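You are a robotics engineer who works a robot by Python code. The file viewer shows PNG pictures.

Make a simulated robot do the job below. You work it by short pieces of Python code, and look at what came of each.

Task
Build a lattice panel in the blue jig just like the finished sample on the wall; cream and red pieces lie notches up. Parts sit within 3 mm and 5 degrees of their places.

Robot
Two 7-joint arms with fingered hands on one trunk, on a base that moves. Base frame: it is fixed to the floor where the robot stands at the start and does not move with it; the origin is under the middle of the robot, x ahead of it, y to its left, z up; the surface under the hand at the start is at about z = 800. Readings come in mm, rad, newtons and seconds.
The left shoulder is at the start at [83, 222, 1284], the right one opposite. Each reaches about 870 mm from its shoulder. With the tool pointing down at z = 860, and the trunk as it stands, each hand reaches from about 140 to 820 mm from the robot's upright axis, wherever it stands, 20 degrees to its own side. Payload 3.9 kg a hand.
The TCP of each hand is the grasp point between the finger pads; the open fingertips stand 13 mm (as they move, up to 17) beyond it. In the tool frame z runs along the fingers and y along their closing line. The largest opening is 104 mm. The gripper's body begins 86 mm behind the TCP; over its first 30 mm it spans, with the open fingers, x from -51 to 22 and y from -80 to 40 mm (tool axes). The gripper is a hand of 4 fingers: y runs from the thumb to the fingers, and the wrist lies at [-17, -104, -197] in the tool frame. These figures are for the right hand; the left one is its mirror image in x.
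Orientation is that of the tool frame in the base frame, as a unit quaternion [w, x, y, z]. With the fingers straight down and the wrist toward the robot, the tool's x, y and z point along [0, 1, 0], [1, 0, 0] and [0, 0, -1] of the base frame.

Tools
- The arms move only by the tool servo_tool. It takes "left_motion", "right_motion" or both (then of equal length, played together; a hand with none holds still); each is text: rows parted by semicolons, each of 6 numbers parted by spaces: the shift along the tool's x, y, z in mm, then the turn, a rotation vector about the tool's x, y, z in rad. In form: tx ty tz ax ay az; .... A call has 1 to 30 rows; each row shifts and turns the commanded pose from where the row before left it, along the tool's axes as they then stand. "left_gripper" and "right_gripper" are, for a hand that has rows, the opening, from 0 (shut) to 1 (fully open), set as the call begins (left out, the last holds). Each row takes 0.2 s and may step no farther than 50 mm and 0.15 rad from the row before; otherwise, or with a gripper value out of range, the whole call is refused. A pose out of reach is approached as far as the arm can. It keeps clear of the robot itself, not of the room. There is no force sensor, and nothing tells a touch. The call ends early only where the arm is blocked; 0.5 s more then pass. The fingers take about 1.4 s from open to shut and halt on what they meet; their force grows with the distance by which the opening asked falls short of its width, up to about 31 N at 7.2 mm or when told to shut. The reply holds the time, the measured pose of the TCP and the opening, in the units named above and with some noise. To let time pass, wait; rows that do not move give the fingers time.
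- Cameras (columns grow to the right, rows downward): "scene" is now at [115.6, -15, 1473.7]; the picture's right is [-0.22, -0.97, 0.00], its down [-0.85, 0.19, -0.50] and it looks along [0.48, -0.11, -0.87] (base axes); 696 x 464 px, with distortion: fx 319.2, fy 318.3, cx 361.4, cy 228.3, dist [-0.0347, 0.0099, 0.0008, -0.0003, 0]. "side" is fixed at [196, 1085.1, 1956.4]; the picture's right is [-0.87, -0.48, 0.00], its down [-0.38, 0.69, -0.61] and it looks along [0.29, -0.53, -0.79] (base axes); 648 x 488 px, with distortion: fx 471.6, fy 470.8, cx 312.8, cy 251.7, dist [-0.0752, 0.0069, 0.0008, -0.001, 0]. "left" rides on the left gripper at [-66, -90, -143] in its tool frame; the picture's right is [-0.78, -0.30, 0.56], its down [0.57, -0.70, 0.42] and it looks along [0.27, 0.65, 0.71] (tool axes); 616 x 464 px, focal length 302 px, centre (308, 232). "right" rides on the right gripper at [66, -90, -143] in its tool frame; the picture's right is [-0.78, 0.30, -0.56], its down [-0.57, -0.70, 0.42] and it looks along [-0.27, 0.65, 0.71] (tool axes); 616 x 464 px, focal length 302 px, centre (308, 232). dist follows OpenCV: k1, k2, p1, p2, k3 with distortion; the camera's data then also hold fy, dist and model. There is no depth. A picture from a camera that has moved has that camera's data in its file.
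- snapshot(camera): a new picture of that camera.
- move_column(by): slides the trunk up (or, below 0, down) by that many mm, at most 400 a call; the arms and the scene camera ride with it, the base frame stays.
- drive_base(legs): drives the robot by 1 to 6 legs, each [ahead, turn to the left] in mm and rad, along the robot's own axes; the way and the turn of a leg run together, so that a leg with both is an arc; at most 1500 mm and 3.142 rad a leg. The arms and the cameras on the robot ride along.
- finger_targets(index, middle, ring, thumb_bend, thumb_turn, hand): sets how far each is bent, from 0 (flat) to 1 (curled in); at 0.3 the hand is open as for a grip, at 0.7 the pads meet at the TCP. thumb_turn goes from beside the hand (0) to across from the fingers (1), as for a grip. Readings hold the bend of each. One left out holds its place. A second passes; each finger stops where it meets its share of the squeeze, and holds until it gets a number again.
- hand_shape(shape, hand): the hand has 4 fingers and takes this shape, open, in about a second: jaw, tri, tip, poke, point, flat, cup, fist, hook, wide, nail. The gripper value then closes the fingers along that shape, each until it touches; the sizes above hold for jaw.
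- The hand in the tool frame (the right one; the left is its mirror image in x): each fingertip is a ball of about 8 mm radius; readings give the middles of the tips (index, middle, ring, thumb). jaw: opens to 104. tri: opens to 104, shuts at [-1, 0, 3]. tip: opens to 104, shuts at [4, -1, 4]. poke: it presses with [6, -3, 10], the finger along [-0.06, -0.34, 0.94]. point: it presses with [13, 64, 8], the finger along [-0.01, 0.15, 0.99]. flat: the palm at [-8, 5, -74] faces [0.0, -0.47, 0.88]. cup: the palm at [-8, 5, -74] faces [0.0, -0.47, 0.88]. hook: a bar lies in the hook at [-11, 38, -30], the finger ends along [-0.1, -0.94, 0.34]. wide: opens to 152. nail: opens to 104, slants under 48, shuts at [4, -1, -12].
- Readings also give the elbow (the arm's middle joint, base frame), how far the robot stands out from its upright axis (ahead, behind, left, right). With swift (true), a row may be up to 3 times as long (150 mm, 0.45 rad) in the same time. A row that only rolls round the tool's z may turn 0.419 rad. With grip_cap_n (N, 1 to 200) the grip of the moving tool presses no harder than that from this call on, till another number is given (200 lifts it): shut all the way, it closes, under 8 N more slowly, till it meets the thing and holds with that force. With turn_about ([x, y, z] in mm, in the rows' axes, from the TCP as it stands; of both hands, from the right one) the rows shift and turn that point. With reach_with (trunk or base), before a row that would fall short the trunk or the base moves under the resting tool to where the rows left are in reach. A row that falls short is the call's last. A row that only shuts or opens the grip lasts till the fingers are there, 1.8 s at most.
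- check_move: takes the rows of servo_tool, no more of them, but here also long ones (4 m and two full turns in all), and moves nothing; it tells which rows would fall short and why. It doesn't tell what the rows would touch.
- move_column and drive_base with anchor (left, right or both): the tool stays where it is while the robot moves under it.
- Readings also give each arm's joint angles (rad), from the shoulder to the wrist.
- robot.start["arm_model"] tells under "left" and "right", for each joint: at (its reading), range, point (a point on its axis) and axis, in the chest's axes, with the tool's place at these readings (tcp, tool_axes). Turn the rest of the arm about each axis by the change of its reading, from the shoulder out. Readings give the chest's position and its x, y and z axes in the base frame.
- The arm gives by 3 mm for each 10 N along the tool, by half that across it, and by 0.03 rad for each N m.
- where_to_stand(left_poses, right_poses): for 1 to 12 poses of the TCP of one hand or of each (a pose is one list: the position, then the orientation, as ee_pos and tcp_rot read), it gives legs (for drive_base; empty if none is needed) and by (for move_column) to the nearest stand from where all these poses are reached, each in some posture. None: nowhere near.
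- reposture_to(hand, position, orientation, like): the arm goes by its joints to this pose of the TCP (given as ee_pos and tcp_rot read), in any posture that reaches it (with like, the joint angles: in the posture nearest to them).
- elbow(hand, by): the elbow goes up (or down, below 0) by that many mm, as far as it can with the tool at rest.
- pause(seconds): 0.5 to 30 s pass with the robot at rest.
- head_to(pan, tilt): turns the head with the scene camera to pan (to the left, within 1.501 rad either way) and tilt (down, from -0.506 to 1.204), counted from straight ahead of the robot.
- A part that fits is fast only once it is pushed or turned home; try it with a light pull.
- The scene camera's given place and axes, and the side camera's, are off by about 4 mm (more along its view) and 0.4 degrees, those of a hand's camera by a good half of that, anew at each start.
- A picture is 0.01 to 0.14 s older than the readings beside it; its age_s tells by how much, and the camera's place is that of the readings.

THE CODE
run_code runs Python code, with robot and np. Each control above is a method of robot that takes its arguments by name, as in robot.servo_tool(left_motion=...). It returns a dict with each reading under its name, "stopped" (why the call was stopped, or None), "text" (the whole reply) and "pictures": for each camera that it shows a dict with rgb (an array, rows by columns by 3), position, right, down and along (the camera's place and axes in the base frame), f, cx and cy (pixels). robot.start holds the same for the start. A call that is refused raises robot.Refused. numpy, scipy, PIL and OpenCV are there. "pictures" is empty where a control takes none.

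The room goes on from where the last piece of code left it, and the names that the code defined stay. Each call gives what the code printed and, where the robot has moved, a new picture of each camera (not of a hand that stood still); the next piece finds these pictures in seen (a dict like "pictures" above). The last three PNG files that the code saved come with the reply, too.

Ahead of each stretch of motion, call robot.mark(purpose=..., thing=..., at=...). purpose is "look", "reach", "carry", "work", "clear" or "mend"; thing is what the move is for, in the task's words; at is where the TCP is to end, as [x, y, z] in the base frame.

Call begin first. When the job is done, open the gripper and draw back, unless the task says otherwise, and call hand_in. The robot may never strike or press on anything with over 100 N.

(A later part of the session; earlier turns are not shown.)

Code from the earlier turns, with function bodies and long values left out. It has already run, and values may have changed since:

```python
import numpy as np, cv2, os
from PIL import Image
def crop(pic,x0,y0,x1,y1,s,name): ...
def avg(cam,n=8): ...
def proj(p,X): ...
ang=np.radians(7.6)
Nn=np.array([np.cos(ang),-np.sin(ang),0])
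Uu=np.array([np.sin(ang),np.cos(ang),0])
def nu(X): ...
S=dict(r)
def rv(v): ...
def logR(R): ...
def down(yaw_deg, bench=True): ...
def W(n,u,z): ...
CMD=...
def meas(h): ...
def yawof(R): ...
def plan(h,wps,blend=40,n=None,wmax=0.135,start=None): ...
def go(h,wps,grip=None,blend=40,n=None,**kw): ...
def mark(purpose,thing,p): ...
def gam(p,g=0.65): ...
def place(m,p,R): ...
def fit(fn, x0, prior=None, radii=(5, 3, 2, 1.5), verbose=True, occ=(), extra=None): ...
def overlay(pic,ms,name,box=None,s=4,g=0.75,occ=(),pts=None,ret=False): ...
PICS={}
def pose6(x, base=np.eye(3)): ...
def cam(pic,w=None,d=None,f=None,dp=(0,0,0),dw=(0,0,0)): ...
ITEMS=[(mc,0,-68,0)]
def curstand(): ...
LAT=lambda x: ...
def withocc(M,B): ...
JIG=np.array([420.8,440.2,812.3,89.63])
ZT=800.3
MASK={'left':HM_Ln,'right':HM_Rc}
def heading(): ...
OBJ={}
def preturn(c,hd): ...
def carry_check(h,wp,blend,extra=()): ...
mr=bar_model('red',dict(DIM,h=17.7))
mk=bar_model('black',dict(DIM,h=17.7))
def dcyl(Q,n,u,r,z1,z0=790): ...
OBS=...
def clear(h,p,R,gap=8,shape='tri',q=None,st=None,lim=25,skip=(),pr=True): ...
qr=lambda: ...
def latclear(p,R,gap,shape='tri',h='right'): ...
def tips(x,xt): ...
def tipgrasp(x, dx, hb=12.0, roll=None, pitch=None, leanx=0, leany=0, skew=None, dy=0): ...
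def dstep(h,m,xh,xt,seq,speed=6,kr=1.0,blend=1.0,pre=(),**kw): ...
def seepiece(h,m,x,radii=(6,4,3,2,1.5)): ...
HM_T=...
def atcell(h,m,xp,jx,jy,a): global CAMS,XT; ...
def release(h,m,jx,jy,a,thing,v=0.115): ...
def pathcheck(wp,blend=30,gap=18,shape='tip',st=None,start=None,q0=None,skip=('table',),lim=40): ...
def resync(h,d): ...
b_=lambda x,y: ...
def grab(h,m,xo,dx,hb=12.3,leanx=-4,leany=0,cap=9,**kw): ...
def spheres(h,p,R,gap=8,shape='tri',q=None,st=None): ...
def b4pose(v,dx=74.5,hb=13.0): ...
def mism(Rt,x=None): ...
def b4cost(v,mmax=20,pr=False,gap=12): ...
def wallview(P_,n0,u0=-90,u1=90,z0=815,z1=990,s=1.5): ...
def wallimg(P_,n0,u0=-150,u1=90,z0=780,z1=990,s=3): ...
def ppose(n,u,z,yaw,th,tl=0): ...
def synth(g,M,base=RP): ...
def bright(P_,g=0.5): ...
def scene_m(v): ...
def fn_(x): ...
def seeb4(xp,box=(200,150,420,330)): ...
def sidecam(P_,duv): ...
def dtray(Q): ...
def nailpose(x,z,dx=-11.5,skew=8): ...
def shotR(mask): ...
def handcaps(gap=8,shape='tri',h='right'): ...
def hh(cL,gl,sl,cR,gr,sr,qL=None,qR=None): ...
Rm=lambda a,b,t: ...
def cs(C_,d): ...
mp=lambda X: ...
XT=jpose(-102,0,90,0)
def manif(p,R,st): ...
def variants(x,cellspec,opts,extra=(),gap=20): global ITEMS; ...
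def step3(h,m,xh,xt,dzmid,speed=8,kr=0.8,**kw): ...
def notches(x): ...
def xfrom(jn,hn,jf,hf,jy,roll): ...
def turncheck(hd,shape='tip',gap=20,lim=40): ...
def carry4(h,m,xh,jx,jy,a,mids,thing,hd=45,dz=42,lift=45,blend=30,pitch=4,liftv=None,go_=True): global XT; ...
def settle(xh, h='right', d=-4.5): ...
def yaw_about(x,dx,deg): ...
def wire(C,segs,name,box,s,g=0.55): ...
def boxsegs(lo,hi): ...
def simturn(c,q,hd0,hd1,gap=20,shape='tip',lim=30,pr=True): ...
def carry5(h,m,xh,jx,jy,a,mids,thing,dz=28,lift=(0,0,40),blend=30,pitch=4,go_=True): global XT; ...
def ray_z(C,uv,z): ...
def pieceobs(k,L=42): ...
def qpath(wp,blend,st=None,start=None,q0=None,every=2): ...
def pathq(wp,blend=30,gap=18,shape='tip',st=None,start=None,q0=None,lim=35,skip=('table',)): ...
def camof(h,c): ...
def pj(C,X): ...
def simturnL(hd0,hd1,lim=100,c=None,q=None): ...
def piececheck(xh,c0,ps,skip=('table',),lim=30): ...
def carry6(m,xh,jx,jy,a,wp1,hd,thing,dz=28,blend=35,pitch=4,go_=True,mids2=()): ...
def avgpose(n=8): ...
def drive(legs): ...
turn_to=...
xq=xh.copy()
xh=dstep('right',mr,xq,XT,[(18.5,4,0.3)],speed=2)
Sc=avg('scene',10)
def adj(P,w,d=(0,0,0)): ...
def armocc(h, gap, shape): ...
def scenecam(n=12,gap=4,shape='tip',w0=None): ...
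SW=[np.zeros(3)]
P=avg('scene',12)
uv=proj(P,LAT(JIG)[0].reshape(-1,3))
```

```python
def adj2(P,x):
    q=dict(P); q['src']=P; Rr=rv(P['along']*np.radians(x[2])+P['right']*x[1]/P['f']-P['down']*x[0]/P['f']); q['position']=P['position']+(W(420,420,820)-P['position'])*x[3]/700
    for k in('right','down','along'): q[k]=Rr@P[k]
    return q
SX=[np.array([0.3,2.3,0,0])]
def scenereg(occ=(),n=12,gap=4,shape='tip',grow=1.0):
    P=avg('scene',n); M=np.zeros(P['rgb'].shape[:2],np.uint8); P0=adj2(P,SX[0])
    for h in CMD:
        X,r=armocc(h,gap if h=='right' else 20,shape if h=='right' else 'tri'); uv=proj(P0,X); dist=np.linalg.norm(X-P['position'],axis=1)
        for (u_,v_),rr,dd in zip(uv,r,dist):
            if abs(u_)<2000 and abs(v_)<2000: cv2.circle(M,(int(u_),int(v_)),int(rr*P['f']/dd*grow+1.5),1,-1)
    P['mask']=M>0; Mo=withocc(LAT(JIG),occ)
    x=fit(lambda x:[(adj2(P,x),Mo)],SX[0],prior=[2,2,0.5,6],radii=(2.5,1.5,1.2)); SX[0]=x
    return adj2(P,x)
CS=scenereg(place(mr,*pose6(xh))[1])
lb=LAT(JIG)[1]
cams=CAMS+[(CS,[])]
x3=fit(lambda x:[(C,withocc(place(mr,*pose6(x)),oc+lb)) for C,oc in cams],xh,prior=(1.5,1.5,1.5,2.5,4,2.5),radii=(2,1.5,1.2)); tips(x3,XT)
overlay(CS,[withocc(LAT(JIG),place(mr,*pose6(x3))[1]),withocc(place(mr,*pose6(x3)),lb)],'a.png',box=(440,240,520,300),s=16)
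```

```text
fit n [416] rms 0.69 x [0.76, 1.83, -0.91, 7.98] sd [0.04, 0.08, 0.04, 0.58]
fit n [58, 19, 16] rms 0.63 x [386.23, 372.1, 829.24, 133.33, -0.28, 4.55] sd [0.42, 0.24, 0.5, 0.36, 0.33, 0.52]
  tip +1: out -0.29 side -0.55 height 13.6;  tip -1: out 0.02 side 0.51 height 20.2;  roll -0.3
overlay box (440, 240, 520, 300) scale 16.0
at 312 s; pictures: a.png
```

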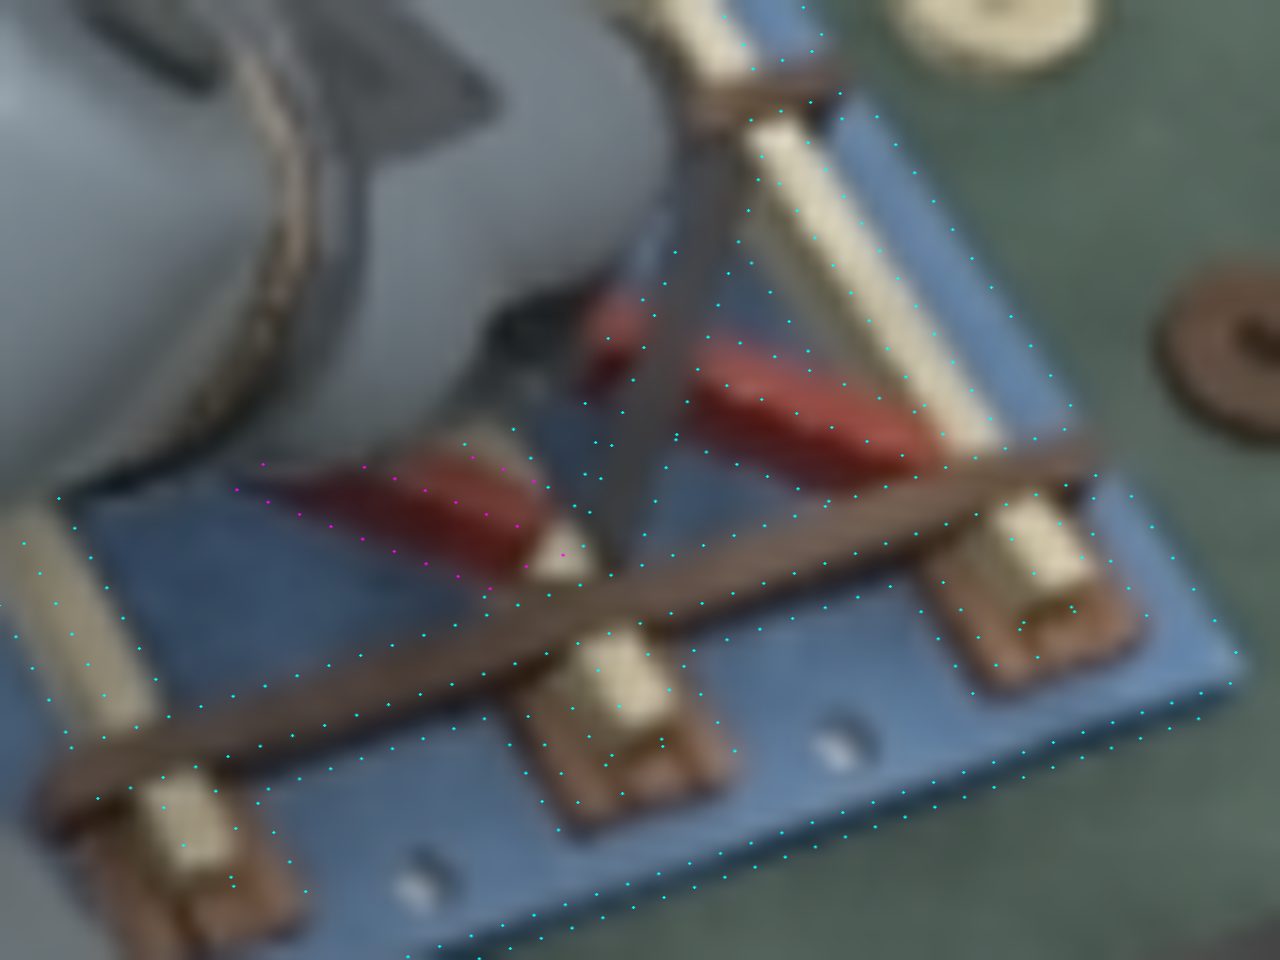

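```python
xq=(xh+x3)/2
xh=dstep('right',mr,xq,XT,[(16.9,4.0,0.2),(13.8,0,0.25),(10,0,0)],speed=3)
print(latclear(*meas('right'),2,'tip'),latclear(*meas('right'),11,'tip'))
```

```text
right t 312.5 nu [377.8 378.4 840.7] yaw 20.63 err [2.7 0.4 1.3] rot [-0.08 -0.58 -0.13] gap 2.2 stopped None
   tips [[5.9, 8.4, 4.1], [-10.9, -2.1, -56.6], [-30.0, -4.2, -63.5], [-1.2, -8.7, 2.2]] q [0.424, 0.173, -1.011, 1.494, -0.262, -1.527, 1.525] elbow [ 316.6  -19.2 1021.3] chest [-0.5, 2.1, 1280.9]
 reg right [ 0.6 -0.2  0.5] [-0.02  0.09  0.08]
 reg left [-0.   0.7  1.2] [0.   0.02 0.02]
fit n [54, 15] rms 0.61 x [385.18, 372.62, 822.94, 133.92, 3.55, -4.39] sd [0.39, 0.2, 0.63, 0.32, 0.35, 0.5]
 in tool [-8.   4.6 17.8] axis [ 0.914 -0.39  -0.109] up [-0.054  0.149 -0.987] pinch at [14.7  2.4 12.8] score 0.80
overlay box (208, 232, 396, 346) scale 5.0
overlay box (318, 62, 408, 189) scale 7.0
  tip +1: out 0.82 side 0.28 height 13.8;  tip -1: out -1.07 side 0.47 height 7.4;  roll 3.6
{'index': 8.1, 'middle': 35.2, 'thumb': 5.4} {'index': 6.8, 'middle': 35.2, 'thumb': 1.9}
at 312 s; pictures: scene, right, side, a.png, b.png
```

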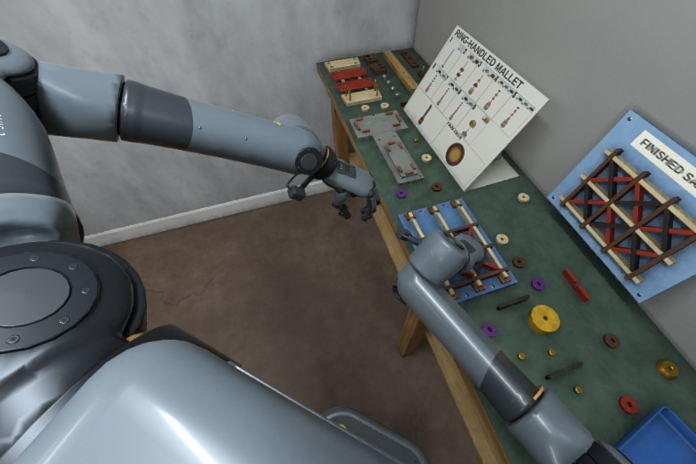

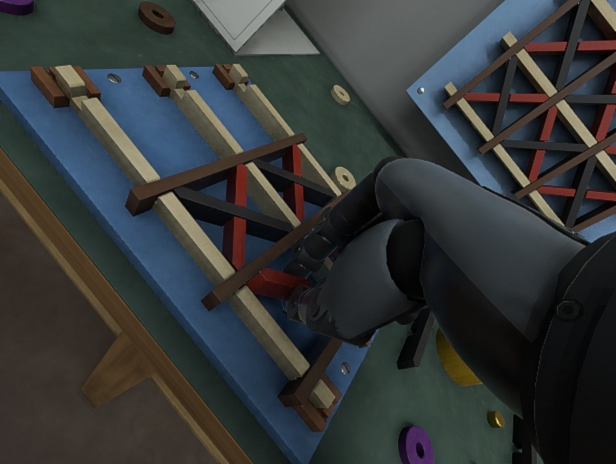

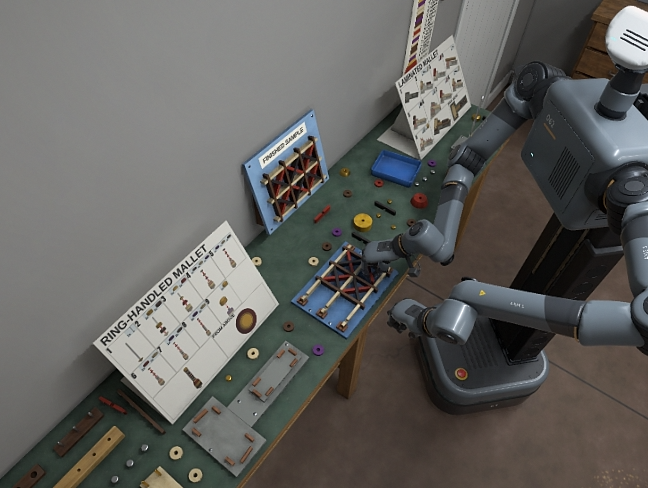

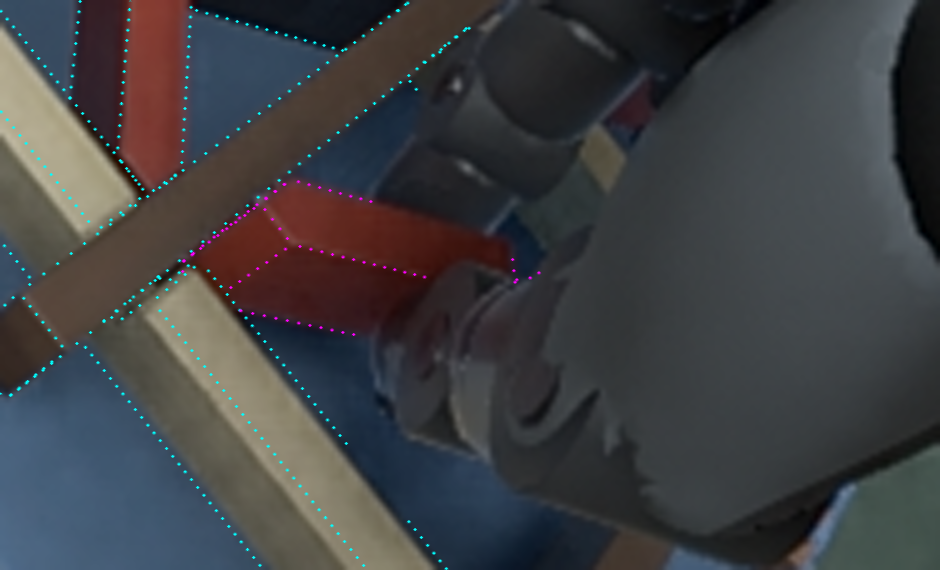

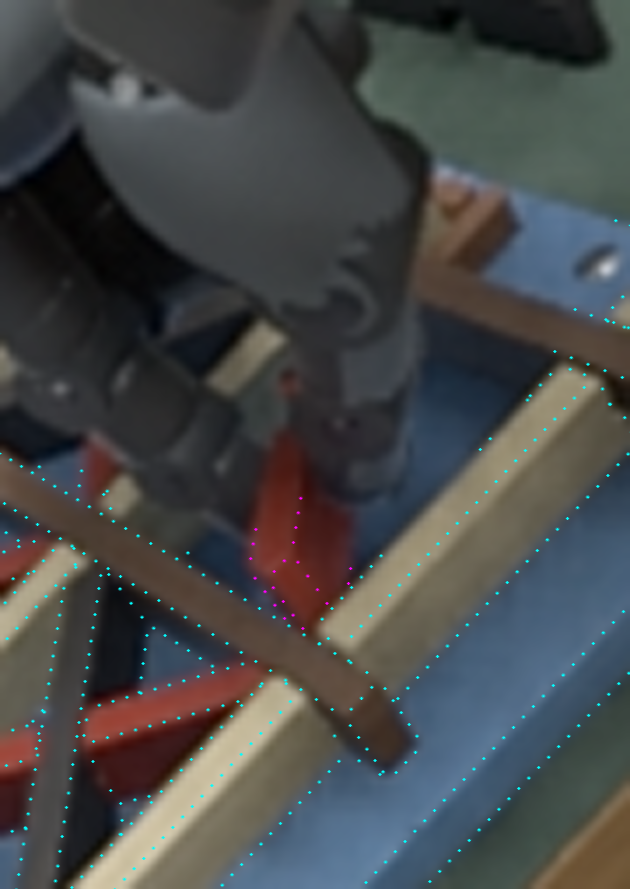

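```python
x=release('right',mr,-68,34,45,'red piece',v=0.125)
```

```text
right t 314.0 nu [377.3 378.2 840.4] yaw 20.63 err [2.2 0.2 1. ] rot [-0.08 -0.58 -0.13] gap 14.7 stopped None
   tips [[7.6, 12.7, 4.4], [-10.8, -4.0, -47.4], [-29.7, -6.0, -56.1], [0.1, -15.5, 2.1]] q [0.424, 0.173, -1.011, 1.492, -0.262, -1.527, 1.525] elbow [ 314.4  -19.3 1024.3] chest [-0.6, 1.9, 1280.9]
 reg right [ 0.2 -0.3  0.4] [-0.04  0.05  0.12]
 reg left [-0.3  0.6  1.3] [-0.01  0.01  0.03]
fit n [47, 7] rms 0.63 x [387.59, 371.77, 812.73, 132.82, -0.35, 0.69] sd [0.56, 0.33, 0.7, 0.43, 0.49, 0.71]
 in tool [-9.7  6.6 27.9] axis [ 0.925 -0.378 -0.02 ] up [-0.     0.051 -0.999] pinch at [16.   3.5 24.2] score 0.83
overlay box (202, 239, 391, 349) scale 5.0
overlay box (322, 65, 410, 195) scale 7.0
  tip +1: out -1.36 side -1.67 height -0.1;  tip -1: out 1.33 side 0.13 height 0.9;  roll -0.3
at 314 s; pictures: scene, right, side, a.png, b.png
```

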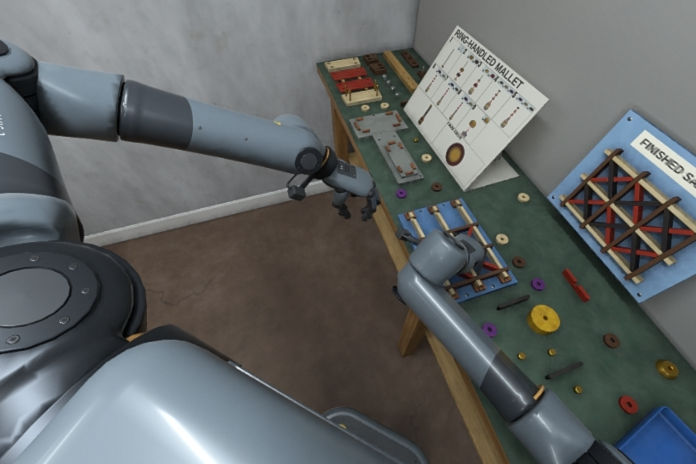

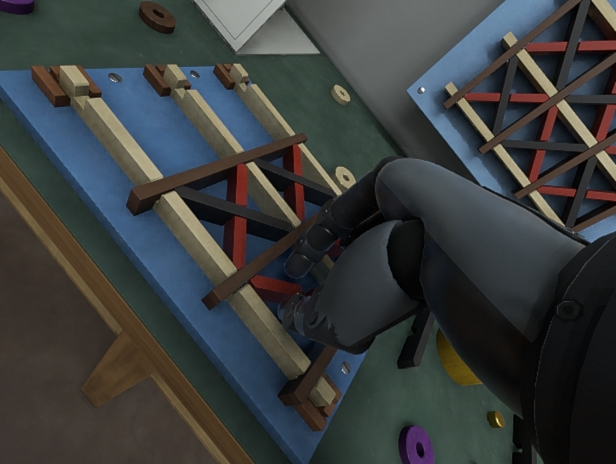

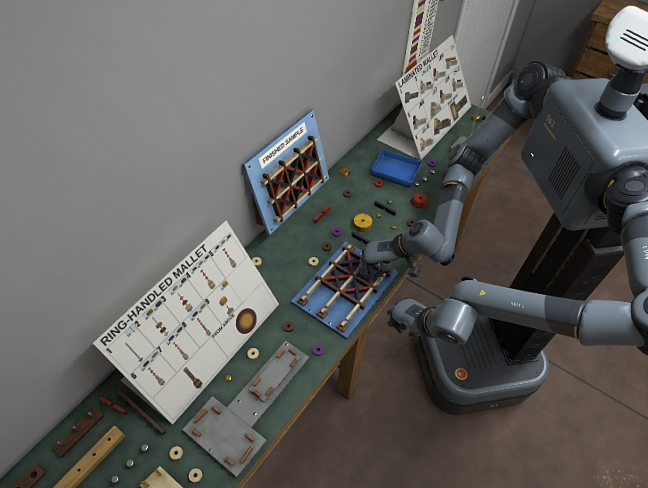

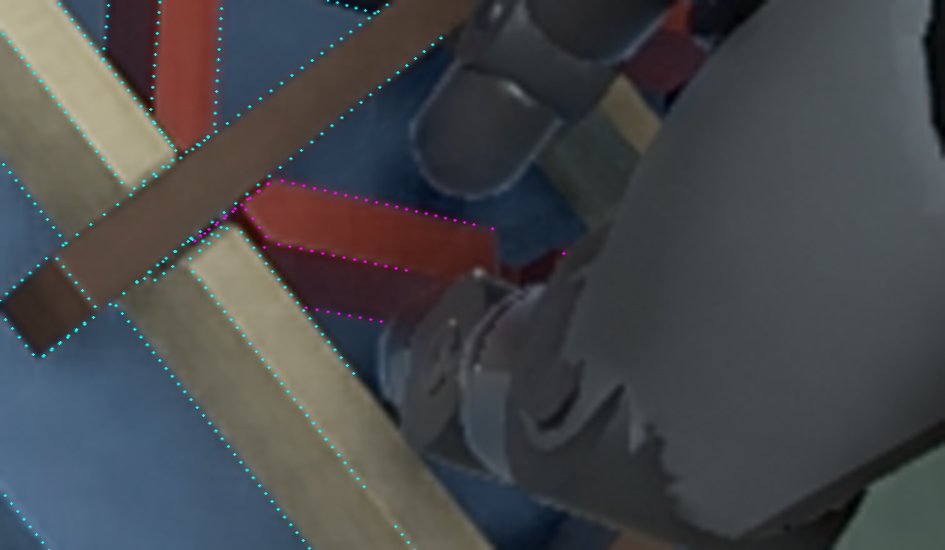

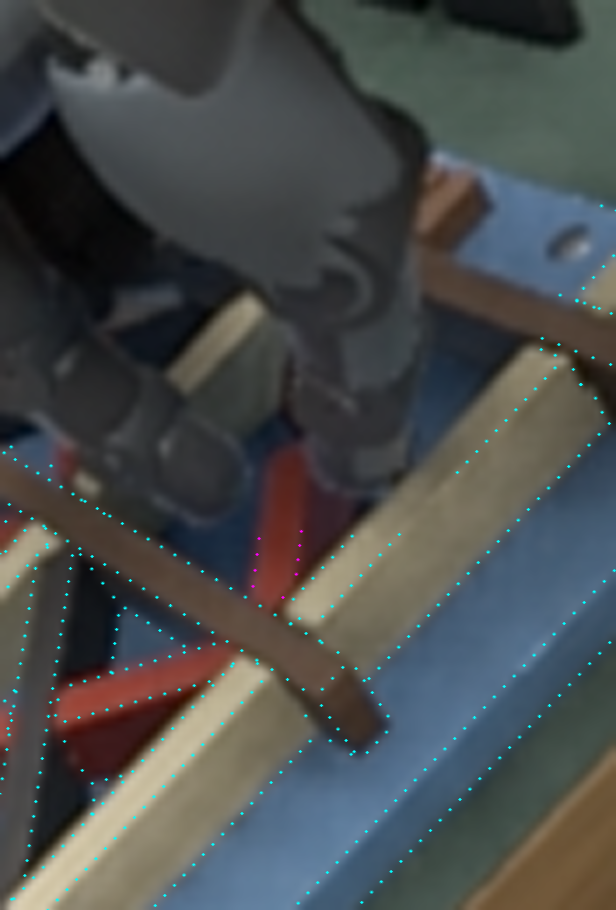

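```python
ITEMS.append((mr,-68.3,32.9,44.0))
def circ(C,n_,u_,r,z,im,box,s,col):
    for a in np.linspace(0,2*np.pi,48,endpoint=False):
        uv=(proj(C,W(n_+r*np.cos(a),u_+r*np.sin(a),z))-[box[0],box[1]])*s; cv2.circle(im,(int(uv[0]),int(uv[1])),1,col,-1)
for k,nm,box in (('r224','a.png',(330,360,440,464)),('r223','b.png',(410,370,520,464))):
    C=cam(PICS[k]); s=9; im=cv2.resize(gam(PICS[k],0.6)[box[1]:box[3],box[0]:box[2]],None,fx=s,fy=s,interpolation=cv2.INTER_CUBIC)
    circ(C,455,-538,16.5,ZT,im,box,s,(0,255,255)); circ(C,455,-538,16.5,ZT+11,im,box,s,(255,0,255)); circ(C,455,-538,11,ZT+17,im,box,s,(0,255,0))
    Image.fromarray(im).save(nm)
print(OBJ['k6']); OBS.pop('k6'); OBS['cap2']=lambda Q:dcyl(Q,455,-538,16.5,817)
variants(OBJ['k6'],(-68,34,135),[(dx,lx,ly,25) for dx,lx,ly in((-15.5,-4,0),(-15,-8,0),(-15,-4,4),(15.5,-4,0))],gap=17)
```

```text
[ 397.82543293 -539.60569211  799.89117892  157.05270582    0.
    0.        ]
(-15.5, -4, 0, 25) yaw 42 {'cap2': (7.4, 'index')} tab 2.7 | yaw 110 {'index': 3.2, 'middle': 25.4, 'thumb': 1.9} {'index': -0.3, 'middle': 25.4, 'thumb': 0.3}
(-15, -8, 0, 25) yaw 42 {'cap2': (8.2, 'index')} tab 1.5 | yaw 109 {'index': 3.3, 'middle': 26.2, 'thumb': 1.4} {'index': 0.2, 'middle': 26.2, 'thumb': -0.2}
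(-15, -4, 4, 25) yaw 42 {'cap2': (7.4, 'index')} tab 2.9 | yaw 110 {'index': 3.2, 'middle': 23.7, 'thumb': 1.5} {'index': 0.1, 'middle': 23.7, 'thumb': -0.1}
(15.5, -4, 0, 25) yaw 42 {} tab 2.7 | yaw 110 {'index': 3.3, 'middle': 25.8, 'thumb': 2.3} {'index': 1.7, 'middle': 25.8, 'thumb': -0.4}
at 314 s; pictures: a.png, b.png
```

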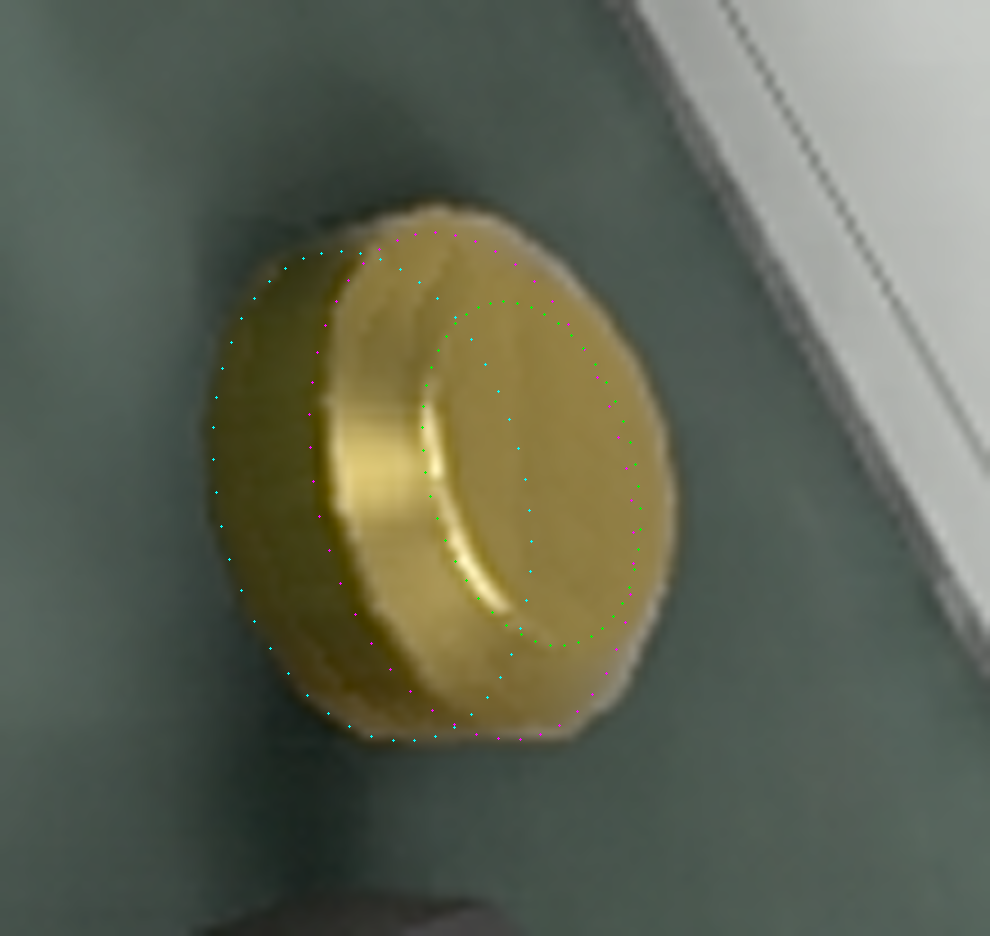

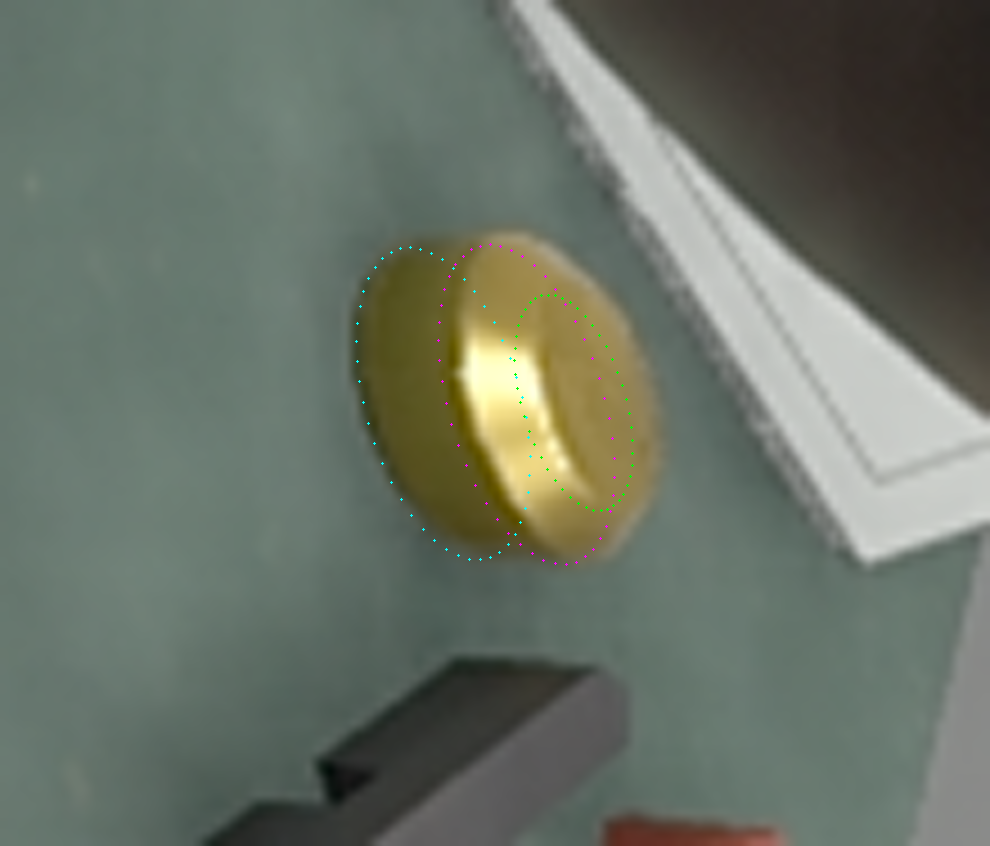

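```python
OBS['cap2']=lambda Q:dcyl(Q,455.5,-537.3,17,819)
OBJ['k6'][2]=ZT
c=CMD['right']; up=(c[0]+[0,0,36],c[1],14)
g=tipgrasp(OBJ['k6'],-15.5,12.3,leanx=-4); hd=-25
P1=(W(293,-308,888),down(36)); pre=preturn(P1,hd); print('hd',hd,'pre',nu(pre[0]),round(yawof(pre[1])))
wpA=[up,(pre[0],pre[1])]
q=pathq(wpA,25,14)
c2_,st_=simturn(pre,q,heading(),hd,lim=45); simturnL(heading(),hd,lim=60)
wpB=[(W(325,-440,878),g[1]),(g[0]+[0,0,42],g[1],25),(g[0]+[0,0,28],g[1],12)]
q2=pathq(wpB+[(g[0],g[1],8)],60,17,st=st_,start=c2_,q0=q,lim=45)
assert carry_check('right',wpA,25)
ps=plan('right',wpA,25); print([latclear(p,R,14,'tip') for p,R in ps[:3]]); print(min(hh(CMD['left'],20,'tri',c_,14,'tip') for c_ in ps))
```

```text
hd -25 pre [390.9 171.7 888. ] 106
   14 rows q [ 0.33  1.38 -1.02  2.34  0.89 -0.57  0.07] marg 0.17 dq 0.19 e 0.2 q6max -0.57 elbow [ 452. -250. 1216.] {}
   turn {'rod': (43.6, 'ring', -22), 'cone': (35.7, 'index', 22)}
   left turn {}
   14 rows q [ 0.76  0.89 -0.92  0.95  2.02 -1.   -1.37] marg 0.22 dq 0.39 e 0.2 q6max -0.49 elbow [  74. -481. 1163.] {'cap2': (7.1, 'index')}
14 every row is in reach
[{'index': 6.6, 'middle': 38.4, 'thumb': 4.5}, {'index': 19.6, 'middle': 52.3, 'thumb': 18.1}, {'index': 34.2, 'middle': 67.5, 'thumb': 33.7}]
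(69.9, 'index', 'cam')
at 314 s; pictures: scene, side
```

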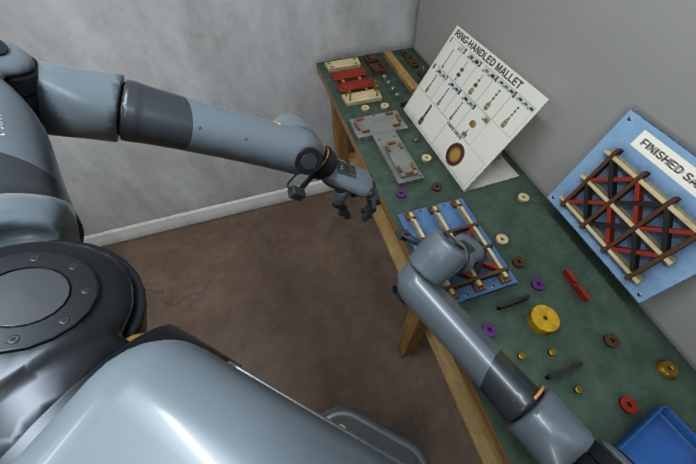

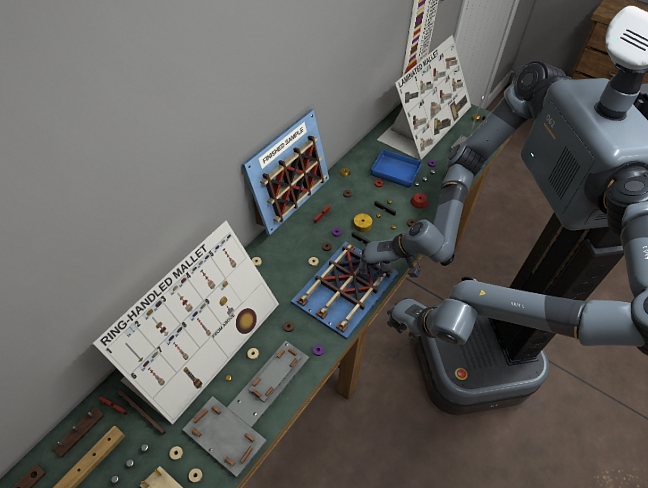

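```python
def fixrot(h,k=0.8):
    p,R=meas(h); CMD[h]=(CMD[h][0]+k*(p-CMD[h][0]),rv(k*logR(R@CMD[h][1].T))@CMD[h][1])
fixrot('right',0.8); c=CMD['right']; up=(c[0]+[0,0,36],c[1],14); wpA=[up,(pre[0],pre[1])]
mark('reach','black piece',g[0])
go('right',wpA,blend=25)
ok=min(clear('right',*simturn(CMD['right'],qr(),heading(),a,pr=False)[0],14,'tip',qr(),(curstand()[0],curstand()[1],np.radians(a)-ang,curstand()[3]),pr=False)['rod'][0] for a in np.linspace(heading(),hd,25)); print(ok)
assert ok>25
turn_to(hd); fixrot('right',0.6)
MASK['right']=HM_T
pathq(wpB+[(g[0],g[1],8)],60,17,lim=45)
assert carry_check('right',wpB,60,[g])
go('right',wpB,blend=60,grip=0.17)
xo=seepiece('right',mk,OBJ['k6'])
```

```text
right t 317.3 nu [389.5 170.8 886.3] yaw 105.51 err [-1.4 -0.9 -1.7] rot [ 0.11  0.01 -0.45] gap 15.0 stopped None
   tips [[7.6, 12.7, 4.4], [-11.0, -2.4, -46.0], [-30.0, -6.6, -54.2], [0.1, -15.5, 2.1]] q [0.33, 1.384, -1.026, 2.344, 0.871, -0.571, 0.084] elbow [ 450.9 -251.6 1215.1] chest [-0.5, 1.7, 1280.5]
43.4
turn took 3.7 heading -25.36 base [   0.    -0.3 1280.5] None
right t 321.0 nu [ 290.6 -310.9  887.1] yaw 35.18 err [-0.8  0.4 -0.4] rot [-0.    0.   -0.47] gap 15.0 stopped None
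   tips [[7.6, 12.7, 4.4], [-11.0, -2.4, -46.0], [-30.0, -6.6, -54.2], [0.1, -15.5, 2.1]] q [0.33, 1.382, -1.026, 2.342, 0.873, -0.571, 0.084] elbow [ -84.4 -511.7 1213.1] chest [-0.0, -0.3, 1280.5]
left t 321.0 nu [557.2  -7.1 930.7] yaw -84.69 err [ 0.   0.3 -0.2] rot [-0.11  0.12 -0.11] gap 19.8 stopped None
   tips [[-7.8, 17.9, 4.4], [11.4, 17.7, 3.8], [30.0, -7.0, -54.2], [0.5, -18.5, 2.3]] q [1.192, 1.494, -1.635, 2.054, 1.772, -0.421, -0.457] elbow [ 395.5  345.  1317.8] chest [-0.0, -0.3, 1280.5]
   14 rows q [ 0.76  0.89 -0.93  0.96  2.02 -0.99 -1.36] marg 0.22 dq 0.39 e 0.2 q6max -0.48 elbow [  72. -484. 1163.] {'cap2': (7.1, 'index')}
11 every row is in reach
right t 323.5 nu [ 416.7 -546.9  843. ] yaw 41.95 err [ 1.1  0.8 -0.9] rot [ 0.21  0.11 -0.04] gap 20.0 stopped None
   tips [[7.5, 14.8, 4.5], [-11.0, -2.4, -46.0], [-30.0, -6.6, -54.2], [0.5, -18.3, 1.2]] q [0.738, 0.948, -0.874, 1.079, 1.976, -1.012, -1.274] elbow [  55.  -490.2 1169.8] chest [-0.0, -0.2, 1280.5]
fit n [109] rms 0.47 x [397.49, -540.78, 800.09, 156.99] sd [0.12, 0.08, 0.28, 0.08]
overlay box (116, 228, 359, 371) scale 4.0
 moved [-0.3 -1.2 -0.2 -0.1  0.   0. ]
 pinch at [-15.2  -2.2  40.2]
at 324 s; pictures: scene, right, left, side, a.png
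```

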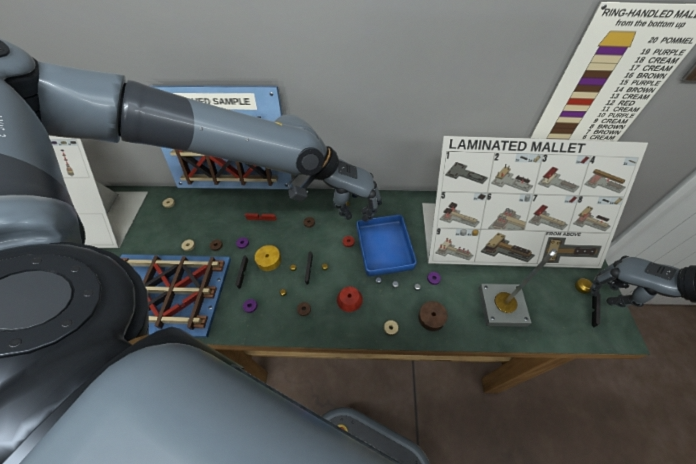

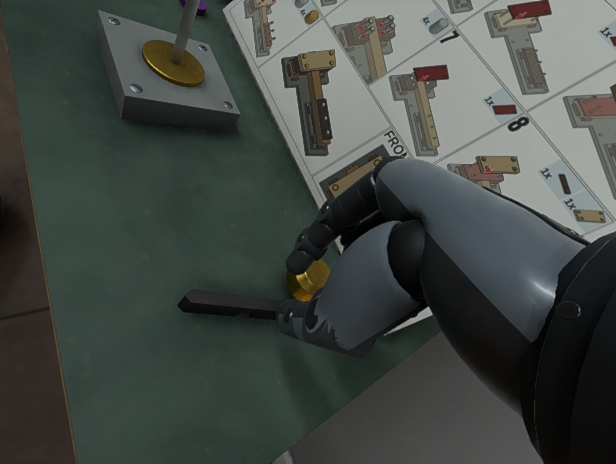

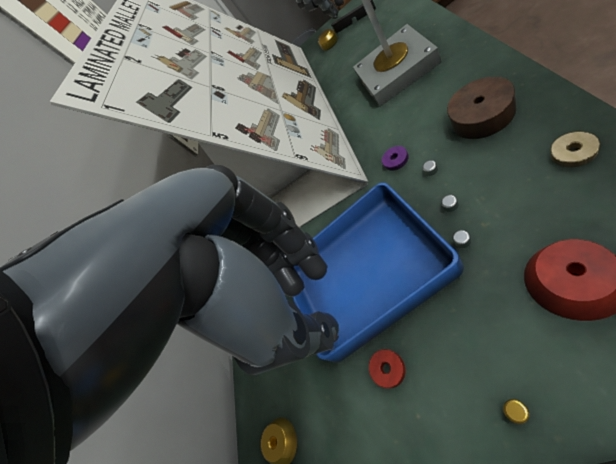

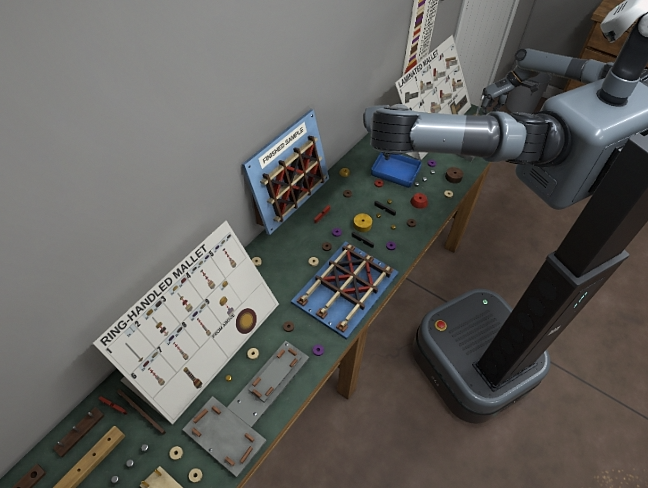

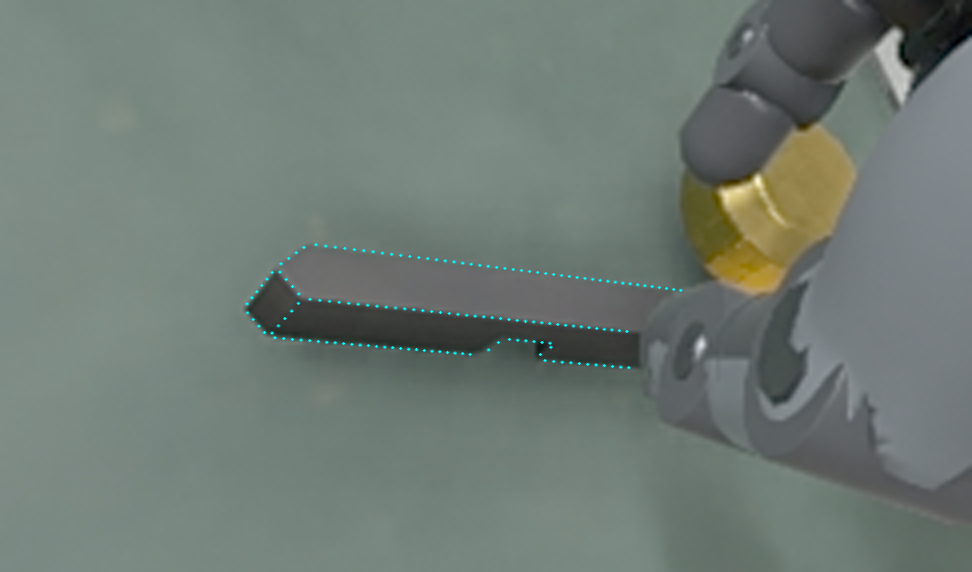

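```python
g=tipgrasp(xo,-15.2,12.3,leanx=-4,dy=0.6); clear('right',*g,18,'tip',lim=25)
xh=grab('right',mk,xo,-15.2,leanx=-4,dy=0.6)
```

```text
{'table': (2.8, 'thumb'), 'cap2': (7.3, 'index')}
right t 324.8 nu [ 415.  -548.2  815.8] yaw 41.96 err [ 0.2  1.1 -0.1] rot [-0.05  0.12  0.02] gap 20.0 stopped None
   tips [[7.5, 14.8, 4.5], [-11.0, -2.4, -46.0], [-30.0, -6.6, -54.2], [0.5, -18.3, 1.2]] q [0.737, 0.867, -0.862, 0.956, 1.965, -1.019, -1.351] elbow [  72.6 -479.2 1156.3] chest [0.1, -0.2, 1280.5]
fit n [135] rms 0.50 x [397.4, -540.3, 799.62, 157.08, -0.03, 0.19] sd [0.18, 0.1, 0.36, 0.12, 0.18, 0.23]
 pinch at [-15.3   0.2  12.7] axis [ 0.906 -0.423  0.006] up [ 0.036  0.063 -0.997] score 0.84
overlay box (150, 215, 363, 356) scale 5.0
 moved [-0.1  0.5 -0.7  0.1 -0.   0.2]
right t 326.5 nu [ 415.  -548.1  815.6] yaw 41.96 err [ 0.3  1.2 -0.3] rot [-0.05  0.12  0.02] gap 6.7 stopped None
   tips [[7.5, 8.3, 4.6], [-10.4, -2.9, -52.0], [-29.2, -7.2, -60.2], [-1.2, -9.5, 2.3]] q [0.737, 0.867, -0.862, 0.956, 1.963, -1.018, -1.349] elbow [  72.6 -479.2 1156.3] chest [0.1, -0.2, 1280.5]
   [ 0.83 99.85] [ 398.88 -540.73  799.25  162.46    0.41    1.34]
   [ 0.83 99.82] [ 398.88 -540.73  799.25  162.46    0.41    1.34]
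   [ 0.83 99.69] [ 398.86 -540.74  799.29  162.47    0.42    1.32]
fit n [107] rms 0.44 x [399.04, -540.68, 798.98, 162.42, 0.48, 1.47] sd [0.25, 0.11, 0.46, 0.16, 0.21, 0.34]
 pinch at [-13.9   1.8  12.9] axis [ 0.862 -0.506  0.021] up [ 0.059  0.058 -0.997] score 0.83
overlay box (152, 222, 363, 350) scale 5.0
at 326 s; pictures: scene, right, side, a.png
```

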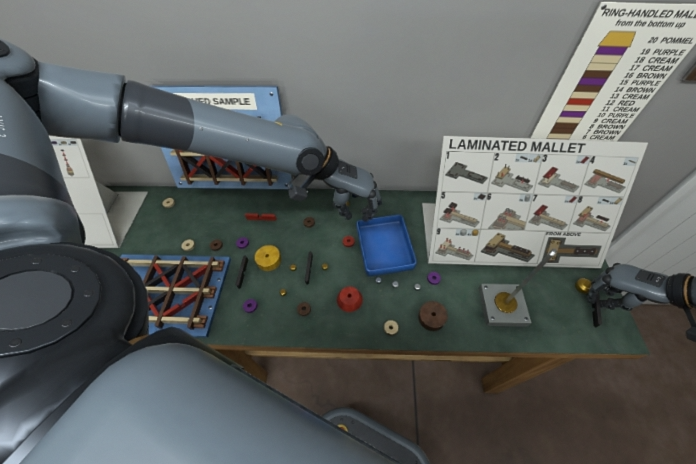

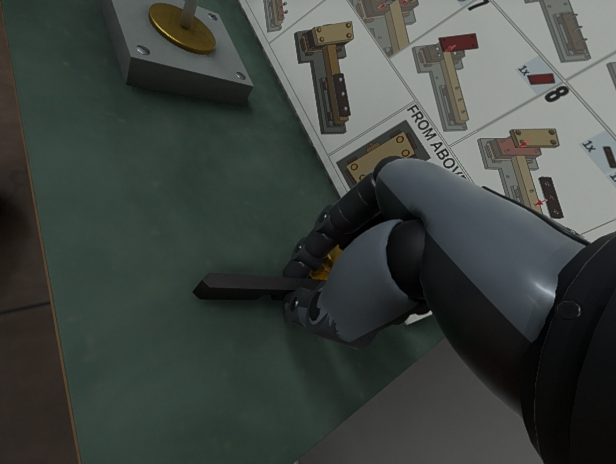

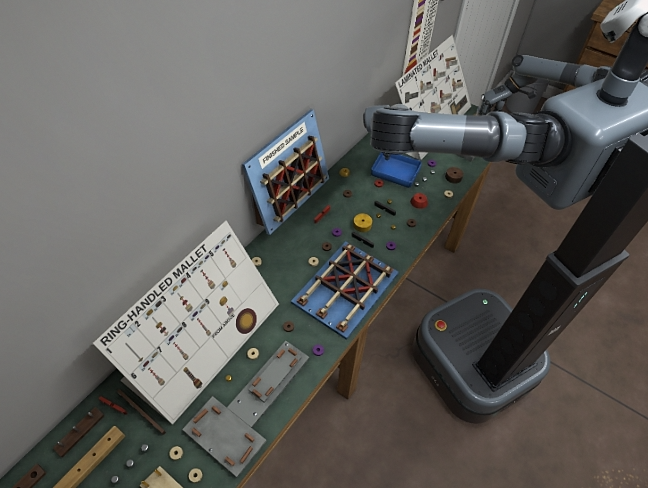

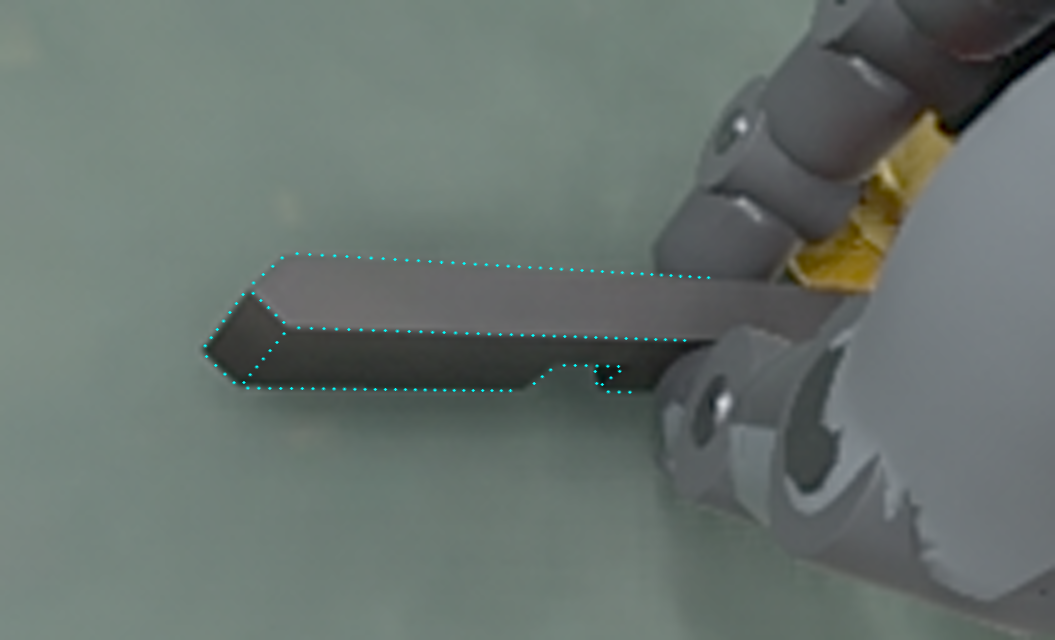

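```python
xs_=xh.copy(); xs_[:3]+=[-0.6,0.2,0.7]; xs_=settle(xs_,d=-3.5)
c=CMD['right']
wp1=[(c[0]+[0,0,45],c[1],15),(W(325,-440,880),c[1]),(W(291,-310,888),down(36))]
carry6(mk,xs_,-68,34,135,wp1,45,'black piece',blend=35,go_=False)
q_=pathq(wp1,35,4,lim=0)
ok=min(clear('right',*simturn(wp1[-1],q_,heading(),a,pr=False)[0],4,'tip',q_,(curstand()[0],curstand()[1],np.radians(a)-ang,curstand()[3]),pr=False)['rod'][0] for a in np.linspace(heading(),45,25)); print(ok)
assert ok>30
xh=carry6(mk,xs_,-68,34,135,wp1,45,'black piece',blend=35)
```

```text
cell -68 34 diag 85.72 vs nominal [-0.25 -0.31  0.67]
   10 rows q [ 0.37  1.4  -1.07  2.34  0.89 -0.55  0.08] marg 0.17 dq 0.37 e 0.3 q6max -0.50 elbow [ -81. -513. 1222.] {'cap2': (12.9, 'index')}
   piece {'cap2': 7.7}
   turn {'rod': (44.2, 'ring', -22), 'cone': (35.7, 'index', 19)}
   left turn {}
   piece {}
hover [400.9 383.5 856.9] 108
   8 rows q [ 0.74  0.74 -1.16  1.69  1.04 -0.63 -0.08] marg 0.21 dq 0.12 e 0.1 q6max -0.58 elbow [ 460.  -68. 1130.] {}
   piece {}
10 every row is in reach
   10 rows q [ 0.37  1.4  -1.07  2.34  0.89 -0.55  0.08] marg 0.17 dq 0.37 e 0.3 q6max -0.50 elbow [ -81. -513. 1222.] {}
44.2
cell -68 34 diag 85.72 vs nominal [-0.25 -0.31  0.67]
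   10 rows q [ 0.37  1.4  -1.07  2.34  0.89 -0.55  0.08] marg 0.17 dq 0.37 e 0.3 q6max -0.50 elbow [ -81. -513. 1222.] {'cap2': (12.9, 'index')}
   piece {'cap2': 7.7}
   turn {'rod': (44.2, 'ring', -22), 'cone': (35.7, 'index', 19)}
   left turn {}
   piece {}
hover [400.9 383.5 856.9] 108
   8 rows q [ 0.74  0.74 -1.16  1.69  1.04 -0.63 -0.08] marg 0.21 dq 0.12 e 0.1 q6max -0.58 elbow [ 460.  -68. 1130.] {}
   piece {}
10 every row is in reach
right t 329.1 nu [ 291.9 -310.2  886.9] yaw 35.85 err [ 0.9 -0.2 -1.1] rot [ 0.14 -0.22 -0.15] gap 6.7 stopped None
   tips [[6.9, 7.3, 3.9], [-9.9, -2.2, -57.2], [-30.1, -4.8, -63.6], [-1.2, -9.5, 2.3]] q [0.382, 1.407, -1.075, 2.349, 0.881, -0.548, 0.093] elbow [ -80.7 -512.6 1222.5] chest [-0.2, 1.6, 1277.4]
turn took 3.5 heading 44.19 base [  -0.4    1.7 1277.4] None
right t 332.6 nu [392.1 165.7 886.9] yaw 105.51 err [-0.6  0.  -0.6] rot [ 0.11  0.01 -0.02] gap 6.6 stopped None
   tips [[6.9, 7.3, 3.9], [-9.9, -2.2, -57.2], [-30.0, -4.2, -63.6], [0.8, -10.5, 1.4]] q [0.384, 1.408, -1.075, 2.349, 0.887, -0.548, 0.089] elbow [ 456.3 -257.7 1223.9] chest [-0.2, 1.7, 1277.4]
left t 332.6 nu [202.  520.6 931.1] yaw -15.24 err [-0.5 -0.2  0.1] rot [-0.22 -0.29 -0.19] gap 19.8 stopped None
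   tips [[-7.8, 17.9, 4.4], [11.4, 17.7, 3.8], [30.0, -7.0, -54.2], [0.5, -18.5, 2.3]] q [1.194, 1.497, -1.634, 2.058, 1.77, -0.424, -0.454] elbow [-183.   491.7 1318.8] chest [-0.2, 1.7, 1277.4]
8 every row is in reach
right t 334.6 nu [400.7 383.5 857.8] yaw 108.30 err [-0.2  0.   0.9] rot [-0.03 -0.14 -0.21] gap 6.0 stopped None
   tips [[6.9, 7.3, 3.9], [-9.9, -2.2, -57.2], [-30.0, -4.2, -63.6], [0.8, -10.5, 1.4]] q [0.757, 0.733, -1.164, 1.693, 1.042, -0.642, -0.08] elbow [ 457.2  -69.3 1128.4] chest [-0.5, 1.7, 1277.5]
 reg right [ 0.5 -0.7  0.9] [0.02 0.04 0.08]
 reg left [-0.9 -0.   0.7] [-0.01  0.02  0.01]
   [  0.77 134.17] [388.   371.69 842.57 225.42   0.24   4.53]
   [  0.77 134.37] [387.98 371.69 842.56 225.43   0.2    4.53]
   [  0.77 134.1 ] [387.99 371.69 842.57 225.42   0.21   4.56]
fit n [111, 51] rms 0.67 x [388.0, 371.7, 842.57, 225.43, 0.19, 4.56] sd [0.08, 0.07, 0.1, 0.13, 0.19, 0.22]
 in tool [16.7 -7.6 14.9] axis [ 0.888 -0.459  0.031] up [ 0.065  0.06  -0.996] pinch at [-14.6   1.3  11.1] score 0.77
 reg right [ 0.5 -0.7  0.9] [0.02 0.04 0.08]
 reg left [-0.9 -0.   0.7] [-0.01  0.02  0.01]
0 [ -0.58 -67.64   0.21]
1 [-0.19  0.17 -0.07]
2 [ 0.01 68.16 -0.12]
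3 [34.3  -0.22 89.92]
4 [-33.68  -0.08  89.87]
8 [-102.56    0.13   89.88]
12 [-67.9   33.13  43.67]
cell -68 34 diag 85.49 vs nominal [-0.29 -0.04  0.29]
 reg right [ 0.4 -0.5  1.3] [-0.03  0.05  0.04]
 reg left [-0.8  0.   0.6] [0.   0.01 0.01]
fit n [110, 51] rms 0.66 x [387.98, 371.78, 842.64, 225.37, 0.29, 4.53] sd [0.08, 0.07, 0.1, 0.13, 0.19, 0.22]
 in tool [16.7 -7.8 15.1] axis [ 0.889 -0.458  0.03 ] up [ 0.066  0.062 -0.996] pinch at [-14.7   1.2  11.3] score 0.77
overlay box (157, 232, 370, 337) scale 5.0
overlay box (285, 63, 428, 169) scale 7.0
  tip +1: out -1.07 side 2.10 height 27.0;  tip -1: out 0.81 side 1.45 height 33.6;  roll 0.3
at 335 s; pictures: scene, right, left, side, a.png, b.png
```

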